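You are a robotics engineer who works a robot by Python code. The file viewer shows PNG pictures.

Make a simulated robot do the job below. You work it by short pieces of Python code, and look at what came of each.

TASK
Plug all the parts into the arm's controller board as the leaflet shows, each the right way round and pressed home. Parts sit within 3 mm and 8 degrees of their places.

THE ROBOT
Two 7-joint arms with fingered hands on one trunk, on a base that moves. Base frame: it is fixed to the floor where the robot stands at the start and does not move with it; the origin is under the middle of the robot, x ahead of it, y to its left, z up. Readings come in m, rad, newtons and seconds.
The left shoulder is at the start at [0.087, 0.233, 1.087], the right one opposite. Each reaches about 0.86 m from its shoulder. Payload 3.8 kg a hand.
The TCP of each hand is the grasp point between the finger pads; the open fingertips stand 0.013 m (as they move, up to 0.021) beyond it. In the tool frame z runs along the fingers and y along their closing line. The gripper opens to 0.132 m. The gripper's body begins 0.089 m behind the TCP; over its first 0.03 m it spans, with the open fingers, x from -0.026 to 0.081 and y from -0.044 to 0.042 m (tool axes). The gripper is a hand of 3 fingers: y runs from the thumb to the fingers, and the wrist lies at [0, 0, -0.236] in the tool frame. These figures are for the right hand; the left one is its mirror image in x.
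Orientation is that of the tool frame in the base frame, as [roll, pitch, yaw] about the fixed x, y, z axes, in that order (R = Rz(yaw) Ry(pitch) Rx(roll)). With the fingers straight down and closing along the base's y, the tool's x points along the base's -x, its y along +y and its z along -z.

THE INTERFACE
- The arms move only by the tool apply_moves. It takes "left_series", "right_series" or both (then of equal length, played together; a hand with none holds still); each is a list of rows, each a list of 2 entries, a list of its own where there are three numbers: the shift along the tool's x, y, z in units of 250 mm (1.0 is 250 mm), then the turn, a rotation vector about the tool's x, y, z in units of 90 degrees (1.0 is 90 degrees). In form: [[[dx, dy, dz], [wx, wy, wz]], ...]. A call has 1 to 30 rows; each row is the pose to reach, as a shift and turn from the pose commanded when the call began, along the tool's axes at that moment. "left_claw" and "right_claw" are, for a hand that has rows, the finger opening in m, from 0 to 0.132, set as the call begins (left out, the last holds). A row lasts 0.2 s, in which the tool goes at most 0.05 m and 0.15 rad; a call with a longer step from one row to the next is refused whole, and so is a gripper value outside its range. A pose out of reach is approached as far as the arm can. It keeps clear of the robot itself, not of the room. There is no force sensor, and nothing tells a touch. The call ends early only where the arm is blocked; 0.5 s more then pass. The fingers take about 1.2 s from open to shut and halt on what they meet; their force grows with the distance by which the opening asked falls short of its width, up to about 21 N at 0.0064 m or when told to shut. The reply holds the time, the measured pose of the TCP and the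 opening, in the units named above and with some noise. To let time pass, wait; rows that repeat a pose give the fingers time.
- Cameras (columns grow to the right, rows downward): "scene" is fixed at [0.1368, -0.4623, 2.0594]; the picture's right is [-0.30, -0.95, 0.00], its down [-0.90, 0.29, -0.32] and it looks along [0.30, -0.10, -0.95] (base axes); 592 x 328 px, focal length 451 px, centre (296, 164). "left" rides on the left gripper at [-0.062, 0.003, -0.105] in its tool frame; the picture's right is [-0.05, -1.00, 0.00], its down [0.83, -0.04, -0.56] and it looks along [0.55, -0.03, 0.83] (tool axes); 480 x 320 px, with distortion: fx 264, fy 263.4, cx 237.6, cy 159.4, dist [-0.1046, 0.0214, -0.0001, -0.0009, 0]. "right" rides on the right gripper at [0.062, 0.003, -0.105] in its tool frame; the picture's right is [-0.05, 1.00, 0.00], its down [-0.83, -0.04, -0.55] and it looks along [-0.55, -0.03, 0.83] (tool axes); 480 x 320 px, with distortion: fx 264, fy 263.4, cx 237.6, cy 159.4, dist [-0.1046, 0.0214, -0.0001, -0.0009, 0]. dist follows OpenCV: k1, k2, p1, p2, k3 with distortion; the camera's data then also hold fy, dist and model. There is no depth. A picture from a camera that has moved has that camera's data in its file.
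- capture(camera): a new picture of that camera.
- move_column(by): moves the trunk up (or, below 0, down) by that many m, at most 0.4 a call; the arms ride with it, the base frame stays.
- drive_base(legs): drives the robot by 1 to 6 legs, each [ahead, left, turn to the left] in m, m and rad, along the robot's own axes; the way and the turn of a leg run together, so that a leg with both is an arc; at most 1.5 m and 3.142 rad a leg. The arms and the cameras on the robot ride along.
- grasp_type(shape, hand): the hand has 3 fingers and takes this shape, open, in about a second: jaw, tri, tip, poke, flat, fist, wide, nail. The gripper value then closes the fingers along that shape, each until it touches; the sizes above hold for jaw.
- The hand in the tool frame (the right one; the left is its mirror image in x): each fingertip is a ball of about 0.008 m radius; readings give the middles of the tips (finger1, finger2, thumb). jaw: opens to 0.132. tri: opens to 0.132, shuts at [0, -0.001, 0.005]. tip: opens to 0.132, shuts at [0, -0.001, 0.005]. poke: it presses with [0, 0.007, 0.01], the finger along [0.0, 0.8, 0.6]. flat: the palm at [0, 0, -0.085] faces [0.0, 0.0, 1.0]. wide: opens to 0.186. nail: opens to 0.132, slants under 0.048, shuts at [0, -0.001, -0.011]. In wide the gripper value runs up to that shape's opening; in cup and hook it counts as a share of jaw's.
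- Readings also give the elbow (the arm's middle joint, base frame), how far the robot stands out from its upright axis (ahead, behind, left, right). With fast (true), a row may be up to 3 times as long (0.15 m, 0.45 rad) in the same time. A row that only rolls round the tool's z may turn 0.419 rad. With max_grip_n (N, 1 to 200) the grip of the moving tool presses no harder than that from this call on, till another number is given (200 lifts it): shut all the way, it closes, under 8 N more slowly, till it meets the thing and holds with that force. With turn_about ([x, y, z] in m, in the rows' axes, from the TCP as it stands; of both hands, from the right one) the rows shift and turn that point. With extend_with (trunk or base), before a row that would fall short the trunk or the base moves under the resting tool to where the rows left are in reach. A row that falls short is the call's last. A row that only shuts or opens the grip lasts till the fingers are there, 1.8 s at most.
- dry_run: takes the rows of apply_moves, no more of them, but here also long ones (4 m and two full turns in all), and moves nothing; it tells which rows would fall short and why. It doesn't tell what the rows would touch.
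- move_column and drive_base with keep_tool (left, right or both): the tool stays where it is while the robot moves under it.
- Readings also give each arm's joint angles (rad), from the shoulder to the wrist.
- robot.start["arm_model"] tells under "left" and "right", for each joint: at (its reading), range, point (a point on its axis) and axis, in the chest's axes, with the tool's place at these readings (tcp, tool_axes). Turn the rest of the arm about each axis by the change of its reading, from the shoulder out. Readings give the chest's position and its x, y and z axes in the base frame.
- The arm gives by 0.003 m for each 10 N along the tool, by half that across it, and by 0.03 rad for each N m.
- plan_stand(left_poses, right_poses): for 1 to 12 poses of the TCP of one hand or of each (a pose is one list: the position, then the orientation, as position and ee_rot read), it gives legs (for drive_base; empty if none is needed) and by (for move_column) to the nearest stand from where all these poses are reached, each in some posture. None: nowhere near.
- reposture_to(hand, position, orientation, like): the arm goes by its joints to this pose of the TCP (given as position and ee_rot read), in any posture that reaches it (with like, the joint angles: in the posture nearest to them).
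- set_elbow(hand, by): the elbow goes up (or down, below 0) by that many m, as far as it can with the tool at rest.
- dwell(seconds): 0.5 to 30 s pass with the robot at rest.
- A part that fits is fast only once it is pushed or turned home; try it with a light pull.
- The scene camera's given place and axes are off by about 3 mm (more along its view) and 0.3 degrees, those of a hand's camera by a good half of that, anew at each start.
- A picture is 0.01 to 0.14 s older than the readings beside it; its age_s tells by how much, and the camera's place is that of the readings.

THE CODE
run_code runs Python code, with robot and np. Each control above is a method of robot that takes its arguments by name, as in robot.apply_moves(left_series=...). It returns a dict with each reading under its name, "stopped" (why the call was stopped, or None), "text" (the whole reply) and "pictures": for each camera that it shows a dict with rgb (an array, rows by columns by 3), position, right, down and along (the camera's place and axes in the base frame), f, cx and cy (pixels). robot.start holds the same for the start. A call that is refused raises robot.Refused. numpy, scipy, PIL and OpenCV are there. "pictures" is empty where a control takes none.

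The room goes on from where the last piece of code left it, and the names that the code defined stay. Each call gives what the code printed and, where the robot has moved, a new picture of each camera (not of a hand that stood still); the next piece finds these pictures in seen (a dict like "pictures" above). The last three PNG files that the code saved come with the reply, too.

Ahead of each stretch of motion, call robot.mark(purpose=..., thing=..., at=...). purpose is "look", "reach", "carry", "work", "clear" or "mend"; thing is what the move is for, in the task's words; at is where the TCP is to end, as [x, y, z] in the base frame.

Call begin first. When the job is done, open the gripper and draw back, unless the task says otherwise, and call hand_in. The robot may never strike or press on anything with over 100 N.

Request:
begin()

```text
The code runs in /workdir/runs/start0.
time_s: 0.0
left_position: [0.4369, -0.0421, 1.0407]
left_ee_rot: [3.141, -0.001, 3.14]
left_opening: 0.1317
left_shape: jaw
left_fingertips: [[-0.0118, 0.0742, 0.0047], [0.0127, 0.0728, 0.0055], [0.0001, -0.0748, 0.0043]]
left_joint angles: [2.255, 0.595, -1.049, 1.55, -1.302, 1.881, -0.04]
left_elbow: [0.3977, 0.2358, 1.1816]
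right_position: [0.333, -0.3745, 1.0624]
right_ee_rot: [3.14, -0.001, -3.141]
right_opening: 0.1318
right_shape: jaw
right_fingertips: [[0.0119, 0.0739, 0.0046], [-0.0124, 0.0738, 0.0051], [0.0008, -0.0752, 0.004]]
right_joint angles: [0.398, 1.843, 0.742, 2.028, -1.021, 2.011, 2.372]
right_elbow: [0.1297, -0.5422, 1.1567]
trunk travel left (down, up): [-0.375, 0.107]
robot x, y, heading: [0.0003, -0.0003, -0.002]
stands out: [0.525, 0.28, 0.311, 0.616]
chest position: [0.0414, 0.0001, 1.0741]
chest axes: [[0.8929, 0.0, -0.4503], [0.0, 1.0, 0.0], [0.4503, 0.0, 0.8929]]
at 0 s; pictures: scene, right, left
```

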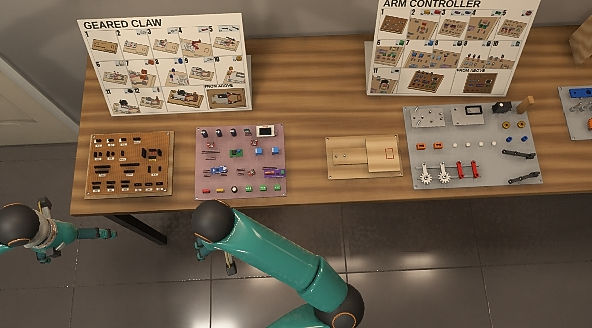

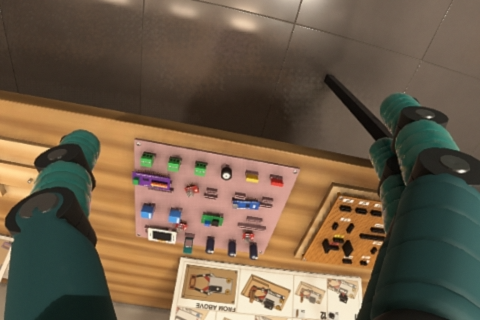

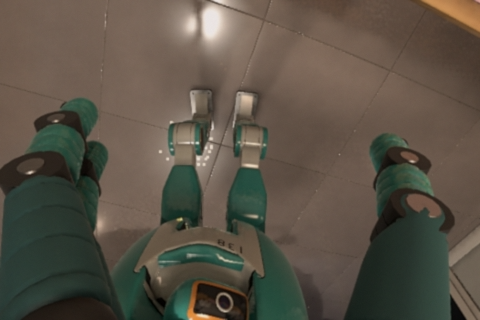

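```python
import os, json
print(os.getcwd(), os.listdir('.'))
s=robot.start
for k,v in s.items():
    if k!='pictures' and k!='text': print(k, v)
for k,p in s['pictures'].items():
    print(k, {a:(b if a!='rgb' else b.shape) for a,b in p.items()})
from PIL import Image
im=Image.fromarray(s['pictures']['scene']['rgb'])
im.resize((592*3,328*3),Image.LANCZOS).save('scene.png')
im.crop((60,0,300,220)).resize((240*6,220*6),Image.LANCZOS).save('a.png')
im.crop((310,0,592,220)).resize((282*5,220*5),Image.LANCZOS).save('b.png')
print([m for m in dir(robot) if not m.startswith('_')])
```

```text
/workdir/runs/start0 ['now.json', '.link', '.new', '.mark', '.shown', 'printed.txt', 'pics']
stopped None
time_s 0.0
left_position [0.4369, -0.0421, 1.0407]
left_ee_rot [3.141, -0.001, 3.14]
left_opening 0.1317
left_shape jaw
left_fingertips [[-0.0118, 0.0742, 0.0047], [0.0127, 0.0728, 0.0055], [0.0001, -0.0748, 0.0043]]
left_joint angles [2.255, 0.595, -1.049, 1.55, -1.302, 1.881, -0.04]
left_elbow [0.3977, 0.2358, 1.1816]
right_position [0.333, -0.3745, 1.0624]
right_ee_rot [3.14, -0.001, -3.141]
right_opening 0.1318
right_shape jaw
right_fingertips [[0.0119, 0.0739, 0.0046], [-0.0124, 0.0738, 0.0051], [0.0008, -0.0752, 0.004]]
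right_joint angles [0.398, 1.843, 0.742, 2.028, -1.021, 2.011, 2.372]
right_elbow [0.1297, -0.5422, 1.1567]
trunk travel left (down, up) [-0.375, 0.107]
robot x, y, heading [0.0003, -0.0003, -0.002]
stands out [0.525, 0.28, 0.311, 0.616]
chest position [0.0414, 0.0001, 1.0741]
chest axes [[0.8929, 0.0, -0.4503], [0.0, 1.0, 0.0], [0.4503, 0.0, 0.8929]]
arm_model {'left': {'at': [2.25566, 0.59481, -1.04964, 1.54933, -1.30236, 1.88112, -0.03962], 'range': [[-1.15192, 2.96706], [-0.40143, 2.56563], [-2.56563, 2.56563], [0.03491, 2.51327], [-2.86234, 2.86234], [-2.00713, 2.00713], [-3.00197, 3.00197]], 'point': [[0.02, 0.1739, 0.0], [0.0358, 0.2331, 0.0318], [0.1075, 0.2426, 0.096], [0.2712, 0.2367, 0.2541], [0.2833, 0.1496, 0.3011], [0.2623, -0.043, 0.3597], [0.2871, -0.043, 0.3106]], 'axis': [[0.0, -0.9553, -0.2955], [-0.6326, -0.2289, 0.7399], [-0.7411, -0.0987, -0.6641], [0.6606, -0.2837, -0.6951], [0.1038, 0.9515, -0.2897], [0.8921, 0.0397, 0.4501], [-0.4504, 0.0001, 0.8928]], 'slides': [False, False, False, False, False, False, False], 'tcp': [0.3687, -0.043, 0.1487], 'tool_axes': [[-0.8928, -0.0001, -0.4504], [0.0, 1.0, -0.0001], [0.4504, -0.0001, -0.8928]]}, 'right': {'at': [0.39846, 1.84342, 0.74089, 2.02755, -1.02014, 2.00992, 2.37208], 'range': [[-1.15192, 2.96706], [-0.40143, 2.56563], [-2.56563, 2.56563], [0.03491, 2.51327], [-2.86234, 2.86234], [-2.00713, 2.00713], [-3.00197, 3.00197]], 'point': [[0.02, -0.1739, 0.0], [0.0279, -0.2424, 0.0015], [0.0289, -0.3355, 0.0278], [0.0437, -0.5453, 0.1148], [0.0848, -0.5057, 0.1966], [0.1598, -0.3743, 0.331], [0.1846, -0.3743, 0.2819]], 'axis': [[0.0, -0.9553, 0.2955], [-0.9216, -0.1147, -0.3707], [0.0106, -0.9625, 0.2713], [-0.9083, 0.1041, 0.4052], [0.3706, 0.6495, 0.6639], [-0.6405, 0.6964, -0.3237], [0.4512, 0.0001, -0.8924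]], 'slides': [False, False, False, False, False, False, False], 'tcp': [0.2664, -0.3743, 0.12], 'tool_axes': [[-0.8924, 0.0009, -0.4512], [0.0007, 1.0, 0.0005], [0.4512, 0.0001, -0.8924]]}}
scene {'position': array([ 0.1368, -0.4623,  2.0594]), 'right': array([-0.303, -0.953,  0.   ]), 'down': array([-0.9033,  0.2872, -0.3186]), 'along': array([ 0.3037, -0.0966, -0.9479]), 'f': 450.6, 'cx': 296.0, 'cy': 164.0, 'age_s': 0.054, 'rgb': (328, 592, 3)}
right {'position': array([ 0.2717, -0.3713,  1.1663]), 'right': array([ 5.180e-02,  9.987e-01, -2.000e-04]), 'down': array([ 0.8303, -0.043 ,  0.5557]), 'along': array([ 0.5549, -0.029 , -0.8314]), 'f': 264.0, 'cx': 237.6, 'cy': 159.4, 'fy': 263.4, 'dist': array([-1.046e-01,  2.140e-02, -1.000e-04, -9.000e-04,  0.000e+00]), 'model': 'radial', 'age_s': 0.054, 'rgb': (320, 480, 3)}
left {'position': array([ 0.4993, -0.0402,  1.145 ]), 'right': array([ 0.0522, -0.9986,  0.    ]), 'down': array([-0.8309, -0.0434,  0.5548]), 'along': array([-0.554 , -0.0289, -0.832 ]), 'f': 264.0, 'cx': 237.6, 'cy': 159.4, 'fy': 263.4, 'dist': array([-1.046e-01,  2.140e-02, -1.000e-04, -9.000e-04,  0.000e+00]), 'model': 'radial', 'age_s': 0.025, 'rgb': (320, 480, 3)}
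['Refused', 'start']
at 0 s; pictures: scene.png, a.png, b.png
```

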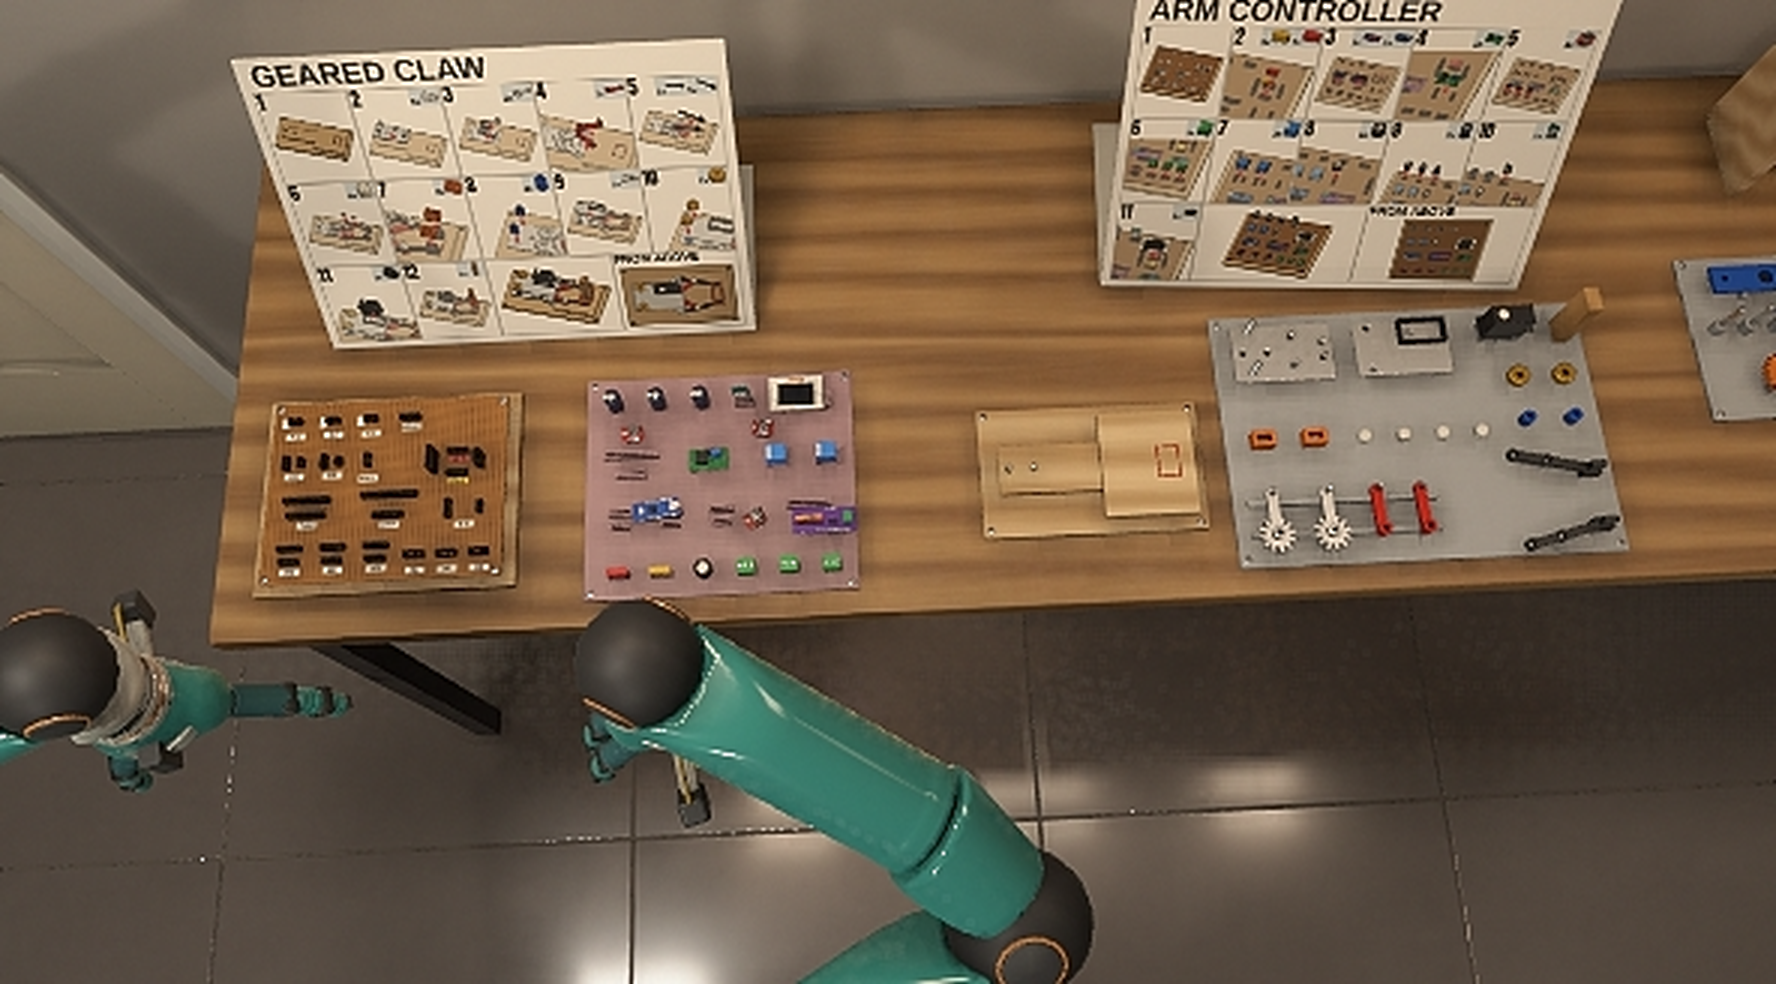

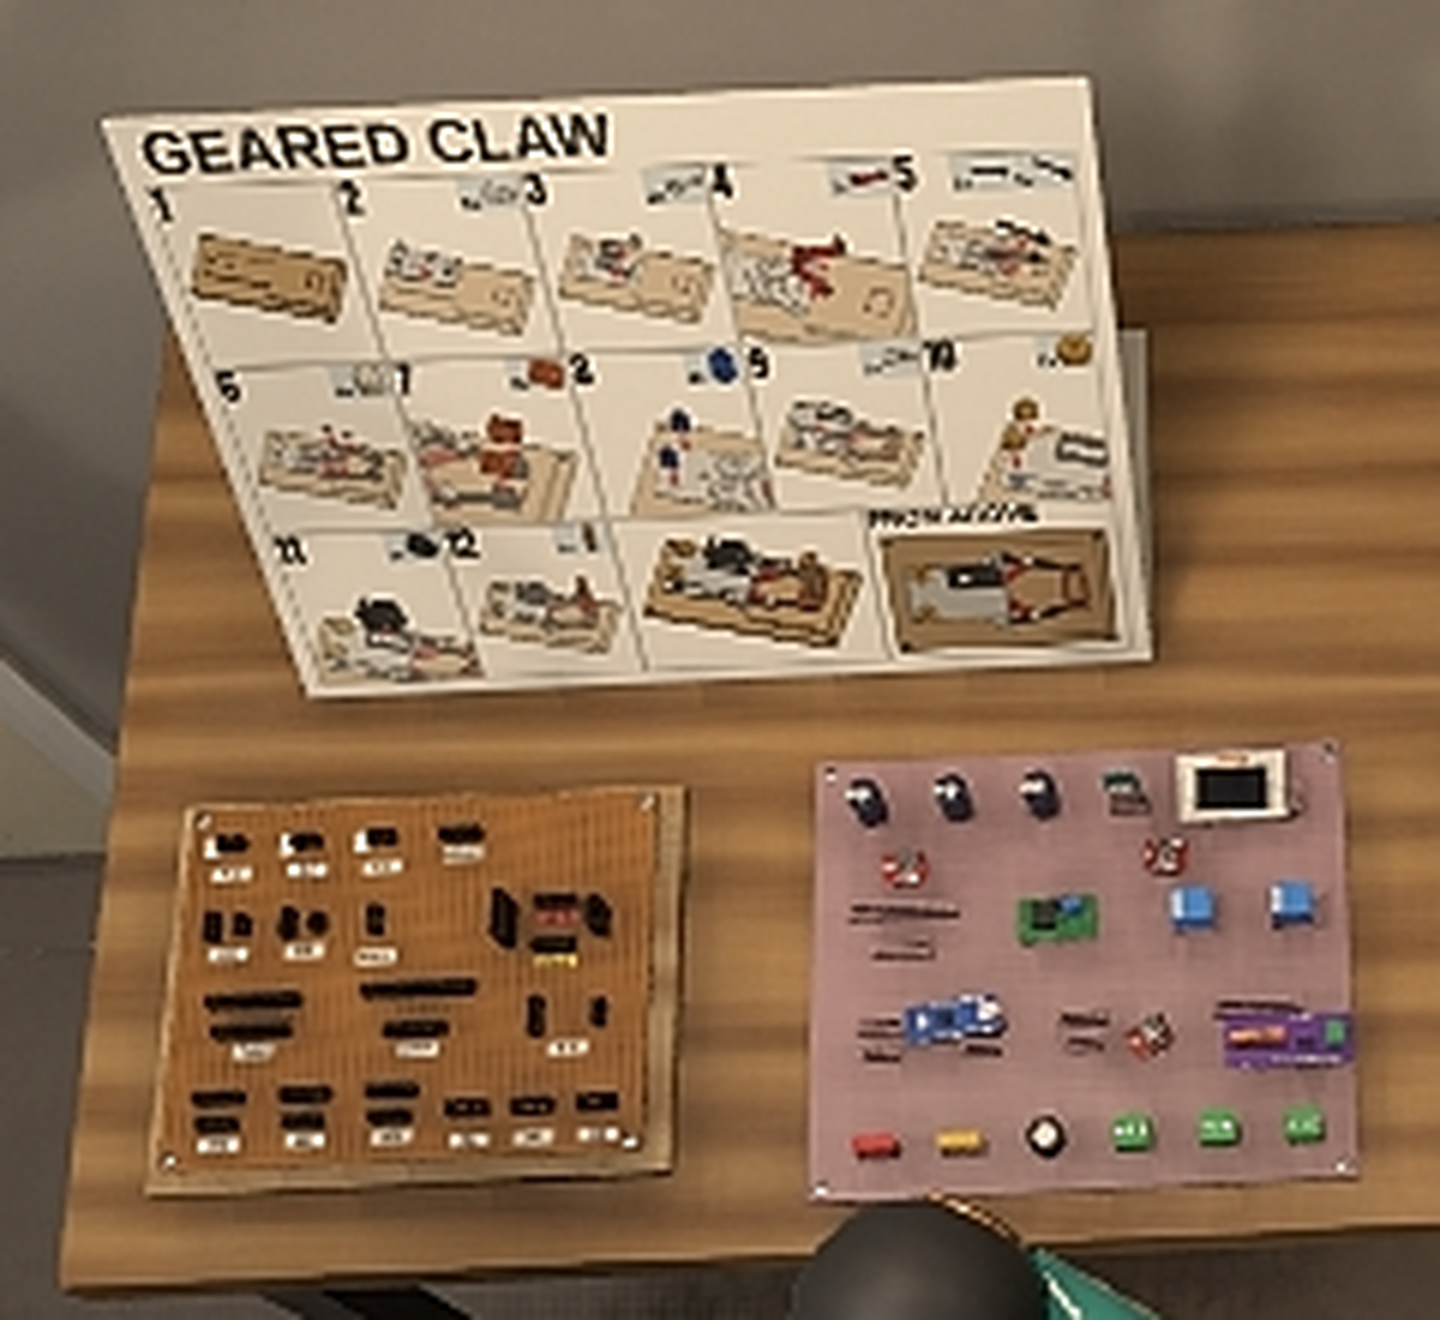

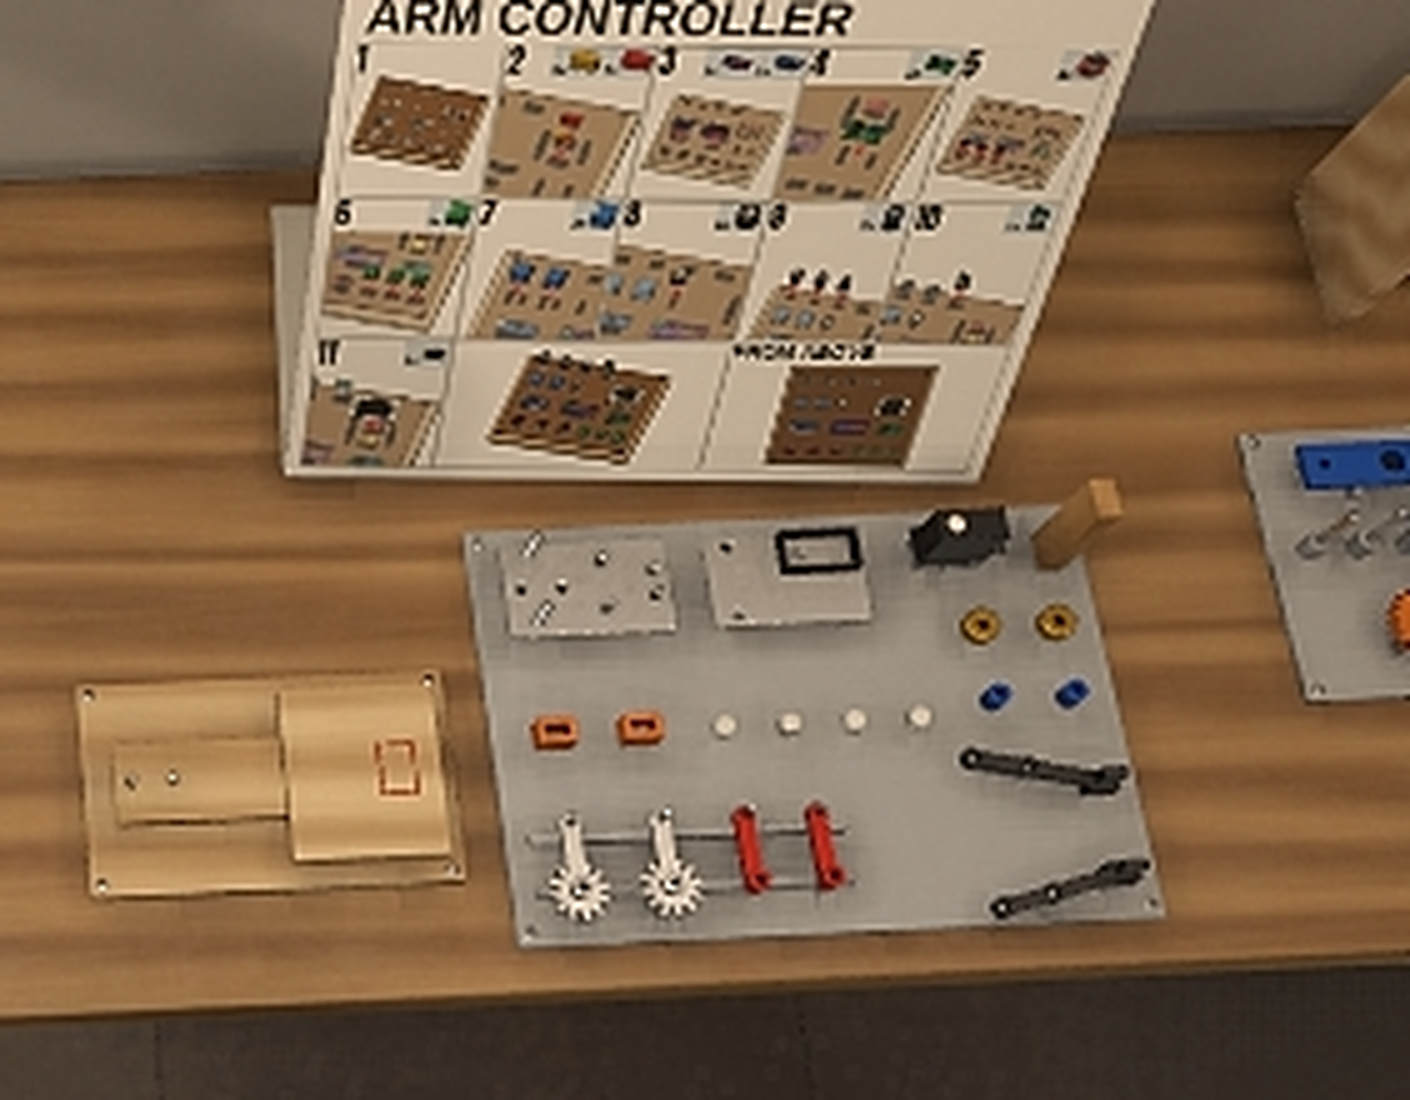

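```python
print(os.listdir('pics'))
lib = r'''
import numpy as np, cv2, pickle, os
from PIL import Image, ImageDraw
from scipy.spatial.transform import Rotation as Rot
def Kof(p):
    return np.array([[p['f'],0,p['cx']],[0,p.get('fy',p['f']),p['cy']],[0,0,1.]]), np.array(p.get('dist',np.zeros(5)),float)
def camR(p):
    M=np.array([p['right'],p['down'],p['along']],float).T
    u,_,vt=np.linalg.svd(M); return u@vt
def ray(p,uv):
    K,d=Kof(p)
    uv=np.array(uv,float).reshape(-1,1,2)
    n=cv2.undistortPointsIter(uv,K,d,None,None,(3,50,1e-9)).reshape(-1,2)
    r=np.c_[n,np.ones(len(n))]@camR(p).T
    r/=np.linalg.norm(r,axis=1)[:,None]
    return r
def onz(p,uv,z):
    r=ray(p,uv); o=np.array(p['position'])
    P=o+r*((z-o[2])/r[:,2])[:,None]
    return P[0] if len(P)==1 else P
def proj(p,P):
    K,d=Kof(p)
    P=np.array(P,float); one=P.ndim==1
    Q=(P.reshape(-1,3)-p['position'])@camR(p)
    x=Q[:,0]/Q[:,2]; y=Q[:,1]/Q[:,2]; r2=x*x+y*y
    k=1+d[0]*r2+d[1]*r2*r2+d[4]*r2**3
    xd=x*k+2*d[2]*x*y+d[3]*(r2+2*x*x); yd=y*k+d[2]*(r2+2*y*y)+2*d[3]*x*y
    uv=np.c_[K[0,0]*xd+K[0,2],K[1,1]*yd+K[1,2]]
    return uv[0] if one else uv
def tri(obs):
    A=np.zeros((3,3));b=np.zeros(3)
    for p,uv in obs:
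        r=ray(p,uv)[0];M=np.eye(3)-np.outer(r,r);A+=M;b+=M@p['position']
    X=np.linalg.solve(A,b)
    return X,[np.round(proj(p,X)-uv,1) for p,uv in obs]
def zoom(p,box,k,name,grid=None,rot=False,gamma=1.0):
    a=p['rgb'] if isinstance(p,dict) else p
    a=np.clip(a,0,255)
    if gamma!=1: a=255*(a/255.)**gamma
    im=Image.fromarray(a.astype(np.uint8)).crop(box)
    im=im.resize((int((box[2]-box[0])*k),int((box[3]-box[1])*k)),Image.BICUBIC)
    if grid:
        d=ImageDraw.Draw(im)
        for u in range(-(-box[0]//grid)*grid,box[2],grid):
            x=(u-box[0]+.5)*k; d.line([x,0,x,10],fill=(255,255,0)); d.text((x+2,10),str(u),fill=(255,255,0))
        for v in range(-(-box[1]//grid)*grid,box[3],grid):
            y=(v-box[1]+.5)*k; d.line([0,y,10,y],fill=(255,255,0)); d.text((12,y-5),str(v),fill=(255,255,0))
    if rot: im=im.rotate(180)
    im.save(name); return im
'''
open('lib.py','w').write(lib); exec(lib)
np.set_printoptions(precision=4,suppress=True,linewidth=160)
S0=s['pictures']['scene'];R0=s['pictures']['right']
zoom(R0,(110,110,400,320),5,'a.png',grid=20)
zoom(S0,(70,110,300,215),7,'b.png',grid=10)
```

```text
['001_scene.png', '001_right.png', '000_scene.png', '000_left.json', '001_right.json', '000_left.png', '000_scene.json', '000_right.png', '001_left.png', '001_left.json', '001_scene.json', '000_right.json']
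at 0 s; pictures: a.png, b.png
```

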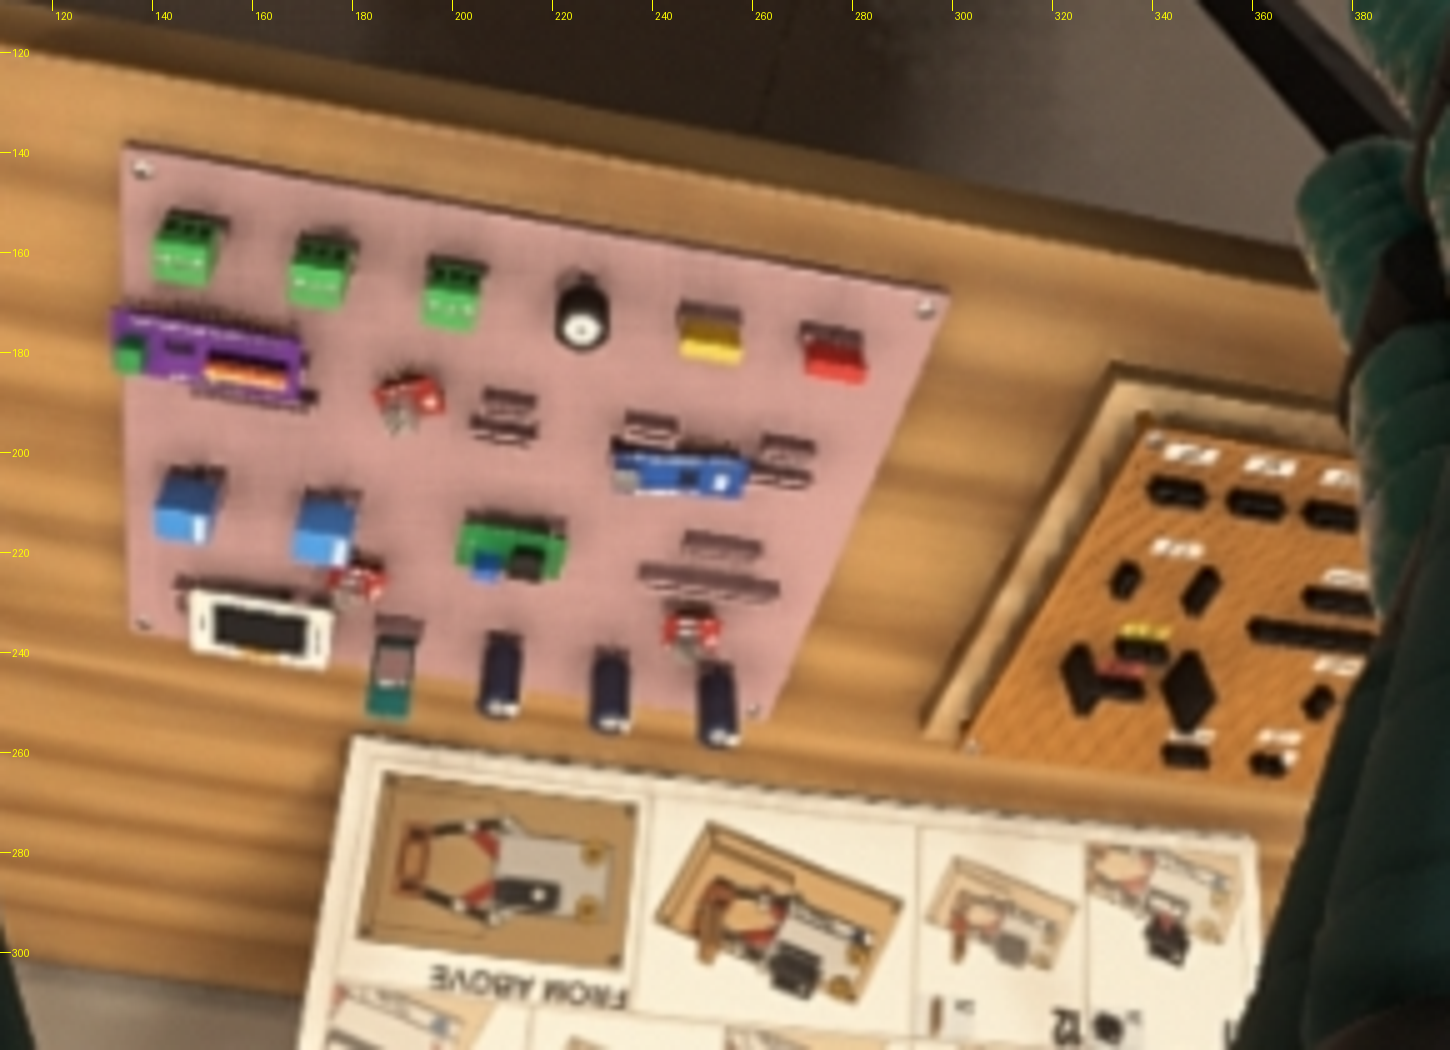

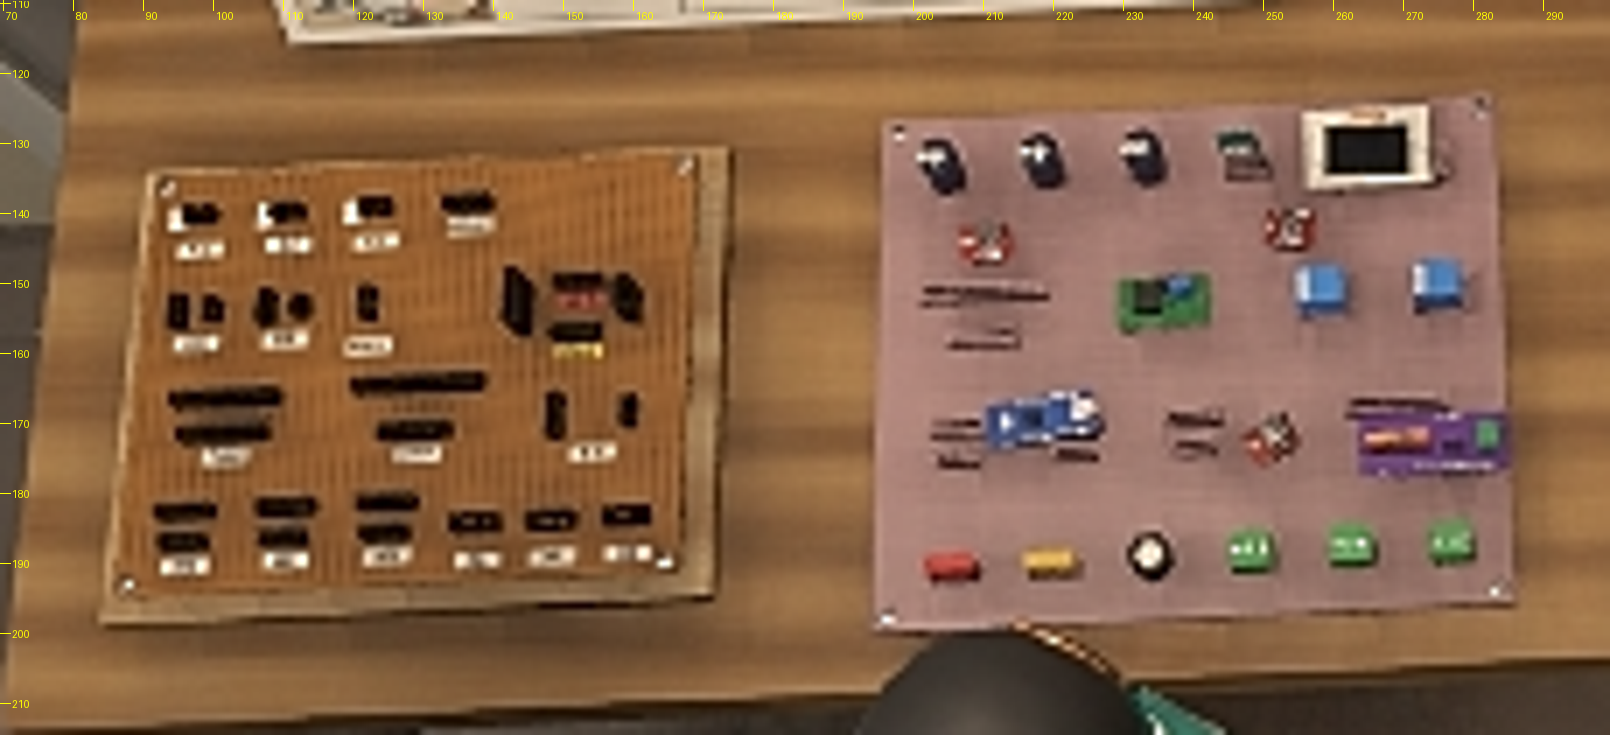

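```python
def zc(box,k,x,y): return (box[0]+x/k-.5, box[1]+y/k-.5)
bR=(110,110,400,320);bS=(70,110,300,215)
pairs={'tray near right':((141,170),(1495,592)),'tray near left':((925,308),(887,620)),'tray far right':((143,624),(1481,107)),'tray far left':((753,710),(899,134)),
'board near right':((1155,438),(664,562)),'board far right':((973,747),(686,165)),'buzzer':((581,330),(1150,554)),'red':((835,370),(950,565)),'cap1':((720,738),(935,153)),'base NR':((1112,378),(715,598)),'leaflet BR':((352,738),None)}
for k,(a,b) in pairs.items():
    if b: print(k,tri([(R0,zc(bR,5,*a)),(S0,zc(bS,7,*b))]))
for k,uv in {'tableNL':(71,213),'tableNR':(591,192),'tableFL':(88,60),'tableFR':(560,25),'leafA BL':(367,94),'leafA BR':(506,96),'leafG BL':(111,116),'leafG BR':(251,110),'leafA back L':(364,41)}.items():
    print(k,onz(S0,uv,0.80),onz(S0,uv,0.75))
```

```text
tray near right (array([ 0.4536, -0.5252,  0.8411]), [array([0., 0.]), array([0., 0.])])
tray near left (array([ 0.5176, -0.2933,  0.8371]), [array([ 1.5, -0.2]), array([ 0.8, -0.4])])
tray far right (array([ 0.6592, -0.583 ,  0.8328]), [array([0.4, 0.2]), array([0.3, 0.1])])
tray far left (array([ 0.7227, -0.3469,  0.8315]), [array([1. , 0.1]), array([ 0.7, -0.1])])
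board near right (array([ 0.5641, -0.2165,  0.8502]), [array([ 1.6, -0.6]), array([ 0.8, -0.6])])
board far right (array([ 0.7275, -0.2609,  0.85  ]), [array([ 0.9, -0.1]), array([ 0.6, -0.2])])
buzzer (array([ 0.5048, -0.4   ,  0.8588]), [array([0.6, 0.2]), array([0.3, 0. ])])
red (array([ 0.5254, -0.3242,  0.8563]), [array([ 1., -0.]), array([ 0.5, -0.2])])
cap1 (array([ 0.6941, -0.3618,  0.8648]), [array([0.9, 0.1]), array([ 0.6, -0.1])])
base NR (array([ 0.5471, -0.2304,  0.8392]), [array([ 1.5, -0.5]), array([ 0.7, -0.6])])
tableNL [0.5941 0.0639 0.8   ] [0.6122 0.0848 0.75  ]
tableNR [ 0.2008 -1.3768  0.8   ] [ 0.2033 -1.4131  0.75  ]
tableFL [ 1.076  -0.0632  0.8   ] [ 1.1133 -0.0474  0.75  ]
tableFR [ 0.7369 -1.5645  0.8   ] [ 0.7607 -1.6082  0.75  ]
leafA BL [ 0.6923 -0.8707  0.8   ] [ 0.7143 -0.8869  0.75  ]
leafA BR [ 0.555  -1.2798  0.8   ] [ 0.5716 -1.3122  0.75  ]
leafG BL [ 0.8593 -0.0984  0.8   ] [ 0.8879 -0.0839  0.75  ]
leafG BR [ 0.749  -0.5119  0.8   ] [ 0.7733 -0.5138  0.75  ]
leafA back L [ 0.8749 -0.9286  0.8   ] [ 0.9042 -0.9472  0.75  ]
at 0 s; pictures: none, as the robot has not moved
```

```python
rs=[robot.capture(camera='scene') for i in range(8)]
print(rs[0].keys()); print(rs[0]['text'])
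Savg=dict(rs[0]['pictures']['scene']); Savg['rgb']=np.mean([r['pictures']['scene']['rgb'].astype(float) for r in rs],0)
for r in rs: print({k:r[k] for k in r if k in('time_s','left_position','left_ee_rot')})
rr=[robot.capture(camera='left') for i in range(5)]
for r in rr: print(r['pictures']['left']['position'],r['pictures']['left']['along'],r['time_s'])
print(np.std([r['pictures']['left']['rgb'].astype(float) for r in rr],0).mean())
a=onz(S0,(71,213),0.828);b=onz(S0,(591,192),0.828); print(a,b,np.degrees(np.arctan2(b[0]-a[0],a[1]-b[1])))
w=np.linalg.norm(onz(S0,(111,116),0.83)-onz(S0,(251,110),0.83));print(w)
for z in (1.0,1.05,1.08,1.1,1.12):
    a,b=onz(S0,(77,20),z),onz(S0,(241,13),z);print(z,a,b,np.linalg.norm(a-b))
L0=s['pictures']['left']
print('toes',onz(L0,(202,90),0.02),onz(L0,(246,92),0.02))
zoom(Savg,(360,0,550,105),8,'a.png',grid=10)
```

```text
dict_keys(['stopped', 'text', 'taken', 'pictures'])
taken
{}
{}
{}
{}
{}
{}
{}
{}
Traceback (most recent call last):
  File "code4", line 6, in <module>
    for r in rr: print(r['pictures']['left']['position'],r['pictures']['left']['along'],r['time_s'])
                                                                                        ~^^^^^^^^^^
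KeyError: 'time_s'
at 0 s; pictures: none, as the robot has not moved
```

```python
for r in rr: print(r['pictures']['left']['position'],r['pictures']['left']['along'],r['pictures']['left']['right'])
print(np.std([r['pictures']['left']['rgb'].astype(float) for r in rr],0).mean())
a=onz(S0,(71,213),0.828);b=onz(S0,(591,192),0.828); print(a,b,np.degrees(np.arctan2(b[0]-a[0],a[1]-b[1])))
w=np.linalg.norm(onz(S0,(111,116),0.83)-onz(S0,(251,110),0.83));print(w)
for z in (1.0,1.05,1.08,1.1,1.12):
    a,b=onz(S0,(77,20),z),onz(S0,(241,13),z);print(z,a,b,np.linalg.norm(a-b))
L0=s['pictures']['left']
print('toes',onz(L0,(202,90),0.02),onz(L0,(246,92),0.02))
print(open('now.json').read()[:1500])
zoom(Savg,(360,0,550,105),8,'a.png',grid=10)
```

```text
[ 0.4993 -0.0402  1.145 ] [-0.554  -0.0289 -0.832 ] [ 0.0522 -0.9986  0.    ]
[ 0.4993 -0.0402  1.145 ] [-0.554  -0.0289 -0.832 ] [ 0.0522 -0.9986  0.    ]
[ 0.4993 -0.0402  1.145 ] [-0.554  -0.0289 -0.832 ] [ 0.0522 -0.9986  0.    ]
[ 0.4993 -0.0402  1.145 ] [-0.554  -0.0289 -0.832 ] [ 0.0522 -0.9986  0.    ]
[ 0.4993 -0.0402  1.145 ] [-0.554  -0.0289 -0.832 ] [ 0.0522 -0.9986  0.    ]
3.65749327199009
[0.5839 0.0522 0.828 ] [ 0.1994 -1.3564  0.828 ] -15.268692294552599
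0.417776404593535
1.0 [ 1.0629 -0.1182  1.    ] [ 0.9471 -0.5586  1.    ] 0.455425377155216
1.05 [ 1.0192 -0.1344  1.05  ] [ 0.9089 -0.5541  1.05  ] 0.4339308813483812
1.08 [ 0.993  -0.1442  1.08  ] [ 0.8859 -0.5514  1.08  ] 0.4210341838642803
1.1 [ 0.9755 -0.1507  1.1   ] [ 0.8706 -0.5495  1.1   ] 0.4124363855415463
1.12 [ 0.958  -0.1572  1.12  ] [ 0.8553 -0.5477  1.12  ] 0.40383858721881244
toes [0.1085 0.0958 0.02  ] [ 0.109  -0.0977  0.02  ]
{"scene": "pics/001_scene", "right": "pics/001_right", "left": "pics/001_left"}
at 0 s; pictures: a.png
```

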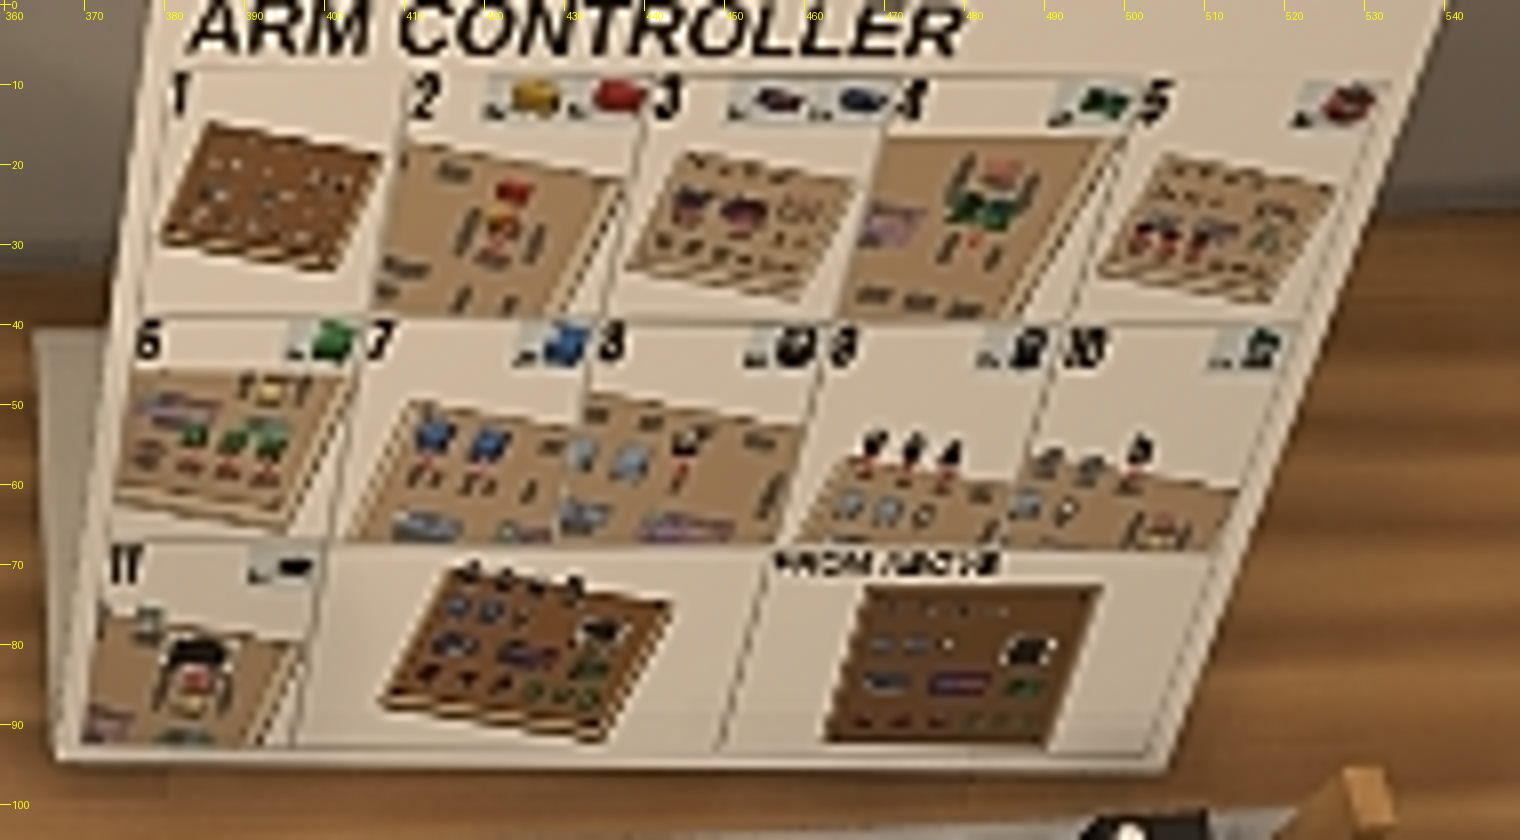

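```python
robot.mark(purpose='reach',thing='controller board and its parts',at=[0.555,-0.537,1.04])
r=robot.drive_base(legs=[[0.194,-0.359,-0.2665]])
print(r['text']); print(r['pictures'].keys())
```

```text
time_s: 3.9
left_position: [0.5565, -0.536, 1.0413]
left_ee_rot: [-3.14, -0.001, 2.875]
left_opening: 0.1317
left_shape: jaw
left_fingertips: [[-0.0118, 0.0742, 0.0047], [0.0127, 0.0728, 0.0055], [0.0001, -0.0748, 0.0043]]
left_joint angles: [2.255, 0.595, -1.049, 1.55, -1.302, 1.881, -0.04]
left_elbow: [0.5924, -0.2517, 1.1794]
right_position: [0.3692, -0.8273, 1.0622]
right_ee_rot: [-3.142, 0.002, 2.877]
right_opening: 0.1318
right_shape: jaw
right_fingertips: [[0.0119, 0.0739, 0.0046], [-0.0124, 0.0738, 0.0051], [0.0008, -0.0752, 0.004]]
right_joint angles: [0.398, 1.843, 0.742, 2.028, -1.021, 2.011, 2.372]
right_elbow: [0.1325, -0.9404, 1.1548]
trunk travel left (down, up): [-0.375, 0.107]
robot x, y, heading: [0.1486, -0.3771, -0.267]
stands out: [0.524, 0.28, 0.311, 0.616]
chest position: [0.186, -0.3902, 1.074]
chest axes: [[0.8617, -0.2339, -0.4502], [0.2618, 0.9651, -0.0002], [0.4346, -0.1177, 0.8929]]
dict_keys([])
at 4 s; pictures: scene, right, left
```

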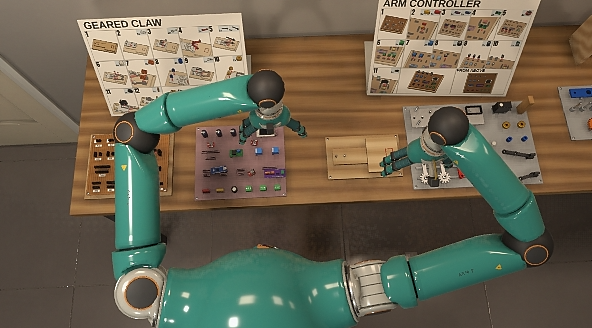

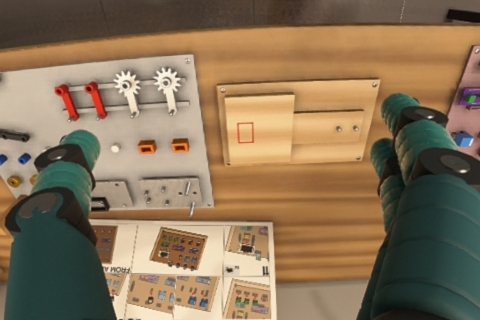

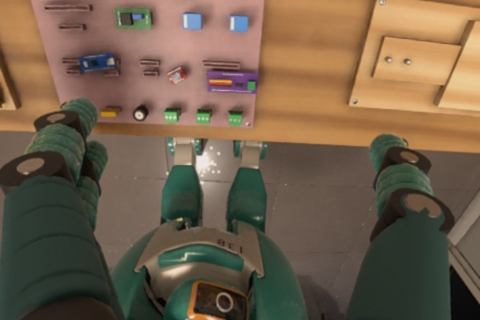

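```python
lib2 = r'''
TH=-0.2665
RT=Rot.from_euler('z',TH).as_matrix()   # table axes -> base axes
def toT(p):
    q=dict(p)
    for k in ('position','right','down','along'): q[k]=RT.T@np.array(p[k],float)
    return q
def B(p): return [round(float(x),4) for x in RT@np.array(p,float)]
def meas(r,h):
    return RT.T@np.array(r[h+'_position']), RT.T@Rot.from_euler('xyz',r[h+'_ee_rot']).as_matrix()
def Rd(psi):
    a=np.radians(psi); y=np.array([np.cos(a),np.sin(a),0]); z=np.array([0,0,-1.])
    return np.c_[np.cross(y,z),y,z]
def rv(v): return Rot.from_rotvec(v).as_matrix()
def lg(R): return Rot.from_matrix(R).as_rotvec()
def path(p0,R0,wps,v=0.04,w=0.125,blend=0.03,ease=True):
    """rows (absolute poses) through waypoints, corners rounded, eased at both ends"""
    P=[np.array(p0,float)];Rs=[R0]
    for wp in wps:
        P.append(np.array(wp[0],float));Rs.append(wp[1] if wp[1] is not None else Rs[-1])
    pts=[P[0]];rots=[Rs[0]];T=[0.]
    for i in range(1,len(P)):
        vv=wps[i-1][2] if len(wps[i-1])>2 else v
        d=lg(Rs[i-1].T@Rs[i]); dur=max(np.linalg.norm(P[i]-P[i-1])/vv,np.linalg.norm(d)/w,1e-3)
        n=max(2,int(dur*20))
        for k in range(1,n+1):
            pts.append(P[i-1]+(P[i]-P[i-1])*k/n);rots.append(Rs[i-1]@rv(d*k/n));T.append(T[-1]+dur/n)
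    pts=np.array(pts);T=np.array(T);q=Rot.from_matrix(np.array(rots)).as_quat()
    for i in range(1,len(q)):
        if q[i]@q[i-1]<0:q[i]=-q[i]
    win=1.5 if ease else 0.01
    N=max(1,int(np.ceil(T[-1]+win-0.3)));out=[]
    for k in range(1,N+1):
        t=(T[-1]+win)*k/N; ts=np.linspace(t-win,t,15)
        p=np.array([np.interp(ts,T,pts[:,j]).mean() for j in range(3)])
        qq=np.array([np.interp(ts,T,q[:,j]).mean() for j in range(4)])
        out.append((p,Rot.from_quat(qq).as_matrix()))
    return out
def rel(p0,R0,poses):
    return [[[float(x) for x in R0.T@(p-p0)/0.25],[float(x) for x in lg(R0.T@R)/(np.pi/2)]] for p,R in poses]
def show(r,hs=('left','right')):
    print('t',r['time_s'],'stopped',r['stopped'],'chest',r['chest position'])
    for h in hs:
        p,R=meas(r,h);pc,Rc=CMD[h]
        print(h,'T',p,'err mm',np.round((p-pc)*1000,1),'rot err deg',np.round(np.degrees(lg(R@Rc.T)),2),'open',r[h+'_opening'],'q',r[h+'_joint angles'])
def move(left=None,right=None,lc=None,rc=None,dry=False,quiet=False,**kw):
    """left/right: lists of absolute poses"""
    global last
    n=max(len(left or []),len(right or []));a={}
    for h,ps,c in (('left',left,lc),('right',right,rc)):
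        if ps:
            ps=ps+[ps[-1]]*(n-len(ps)); a[h+'_series']=rel(*CMD[h],ps)
            if c is not None and not dry: a[h+'_claw']=float(c)
    if dry:
        r=robot.dry_run(**a);print(n,'rows;',r['text']);return r
    r=robot.apply_moves(**a,**kw);last=r
    for h,ps in (('left',left),('right',right)):
        if ps: CMD[h]=ps[-1] if not r['stopped'] else meas(r,h)
    LOG.append({k:v for k,v in r.items() if k!='pictures'})
    if r['stopped']: print(r['text'])
    if not quiet: show(r,[h for h,ps in (('left',left),('right',right)) if ps])
    return r
def P_(h,wps,**k): return path(*CMD[h],wps,**k)
def snap(cam,n=6,name=None):
    ps=[robot.capture(camera=cam)['pictures'][cam] for i in range(n)]
    p=toT(ps[-1]);p['rgb']=np.mean([q['rgb'].astype(np.float32) for q in ps],0)
    p['read']={k:v for k,v in last.items() if k!='pictures'};p['cam']=cam
    if cam in CMD:p['cmd']=CMD[cam]
    if name: PIC[name]=p;pickle.dump(p,open('pic_'+name+'.pk','wb'))
    return p
'''
open('lib2.py','w').write(lib2);exec(lib2)
last=r;LOG=[];PIC={}
CMD={h:meas(r,h) for h in('left','right')}
print(CMD)
ST=toT(Savg);PIC['S0']=ST;PIC['R0']=toT(R0)
L1=snap('left',6,'L1');R1=snap('right',6,'R1')
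CAM={}
for h,p in(('left',L1),('right',R1)):
    t,R=CMD[h];CAM[h]=(R.T@(p['position']-t),R.T@camR(p));print(h,CAM[h])
    t,R=meas(s,h);p=toT(s['pictures'][h]);print(h,R.T@(p['position']-t),R.T@camR(p))
BL=onz(ST,(366.5,94.5),0.83);BR=onz(ST,(505.5,95.5),0.83);print(BL,BR)
def tool_for_cam(h,pos,along,down):
    a=np.array(along,float);a/=np.linalg.norm(a);d=np.array(down,float);d-=a*(a@d);d/=np.linalg.norm(d)
    Rc=np.c_[np.cross(d,a),d,a];R=Rc@CAM[h][1].T
    return np.array(pos)-R@CAM[h][0],R
ex=(BR-BL)/np.linalg.norm(BR-BL);fw=np.cross([0,0,1],ex);ey=fw*0.5+np.array([0,0,.866]);nn=np.cross(ex,ey)
print(ex,ey,nn)
for k,uv in {'wood top':(531,98),'wood foot':(521,110),'servo':(501,106)}.items():print(k,onz(ST,uv,.835),onz(ST,uv,.92))
c=BL+ex*0.21+ey*0.13
tp=tool_for_cam('right',c+nn*0.235,-nn,ey);print(tp)
pr=P_('right',[tp]);move(right=pr,dry=True)
```

```text
{'left': (array([ 0.678 , -0.3705,  1.0413]), array([[-1.    ,  0.0001, -0.001 ],
       [ 0.0001,  1.    , -0.0016],
       [ 0.001 , -0.0016, -1.    ]])), 'right': (array([ 0.574 , -0.7009,  1.0622]), array([[-1.    , -0.0019,  0.002 ],
       [-0.0019,  1.    ,  0.0004],
       [-0.002 ,  0.0004, -1.    ]]))}
left (array([-0.063 ,  0.0036, -0.1035]), array([[-0.0524,  0.8315,  0.553 ],
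       [-0.9986, -0.0447, -0.0275],
       [ 0.0018, -0.5537,  0.8327]]))
left [-0.0623  0.0021 -0.1044] [[-0.0538  0.8314  0.5531]
 [-0.9986 -0.0444 -0.0303]
 [-0.0006 -0.554   0.8325]]
right (array([ 0.06  ,  0.0029, -0.1044]), array([[-0.0537, -0.8308, -0.554 ],
       [ 0.9986, -0.0445, -0.0301],
       [ 0.0004, -0.5549,  0.8319]]))
right [ 0.0614  0.0034 -0.1038] [[-0.0524 -0.8297 -0.5557]
 [ 0.9986 -0.0426 -0.0306]
 [ 0.0017 -0.5566  0.8308]]
[ 0.8802 -0.6501  0.83  ] [ 0.8594 -1.0711  0.83  ]
[-0.0493 -0.9988  0.    ] [ 0.4994 -0.0247  0.866 ] [-0.8649  0.0427  0.5   ]
wood top [ 0.8455 -1.1436  0.835 ] [ 0.8044 -1.0927  0.92  ]
wood foot [ 0.8072 -1.1055  0.835 ] [ 0.7688 -1.0572  0.92  ]
servo [ 0.8228 -1.0483  0.835 ] [ 0.7833 -1.004   0.92  ]
(array([ 0.8315, -0.8576,  0.9931]), array([[-0.8968,  0.001 ,  0.4425],
       [-0.0095,  0.9997, -0.0215],
       [-0.4424, -0.0235, -0.8965]]))
9 rows; every row is in reach
right fingertips at the last pose, as now bent (base frame): [[0.588, -0.974, 0.981], [0.609, -0.979, 0.991], [0.558, -1.12, 0.99]]
at 4 s; pictures: scene
```

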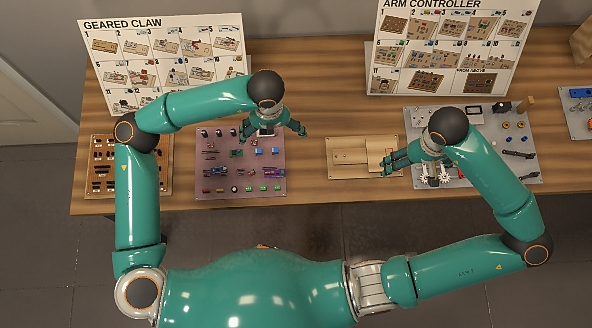

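```python
robot.mark(purpose='look',thing='leaflet',at=B(tp[0]))
r=move(right=pr)
A1=snap('right',10,'A1')
zoom(A1,(0,0,480,320),3.5,'a.png',rot=True)
```

```text
t 6.2 stopped None chest [0.186, -0.3906, 1.074]
right T [ 0.8327 -0.858   0.9919] err mm [ 1.1 -0.4 -1.2] rot err deg [ 0.03  0.02 -0.08] open 0.1318 q [-0.182, 2.227, 0.435, 1.278, -0.969, 0.993, 1.541]
at 6 s; pictures: scene, right, a.png
```

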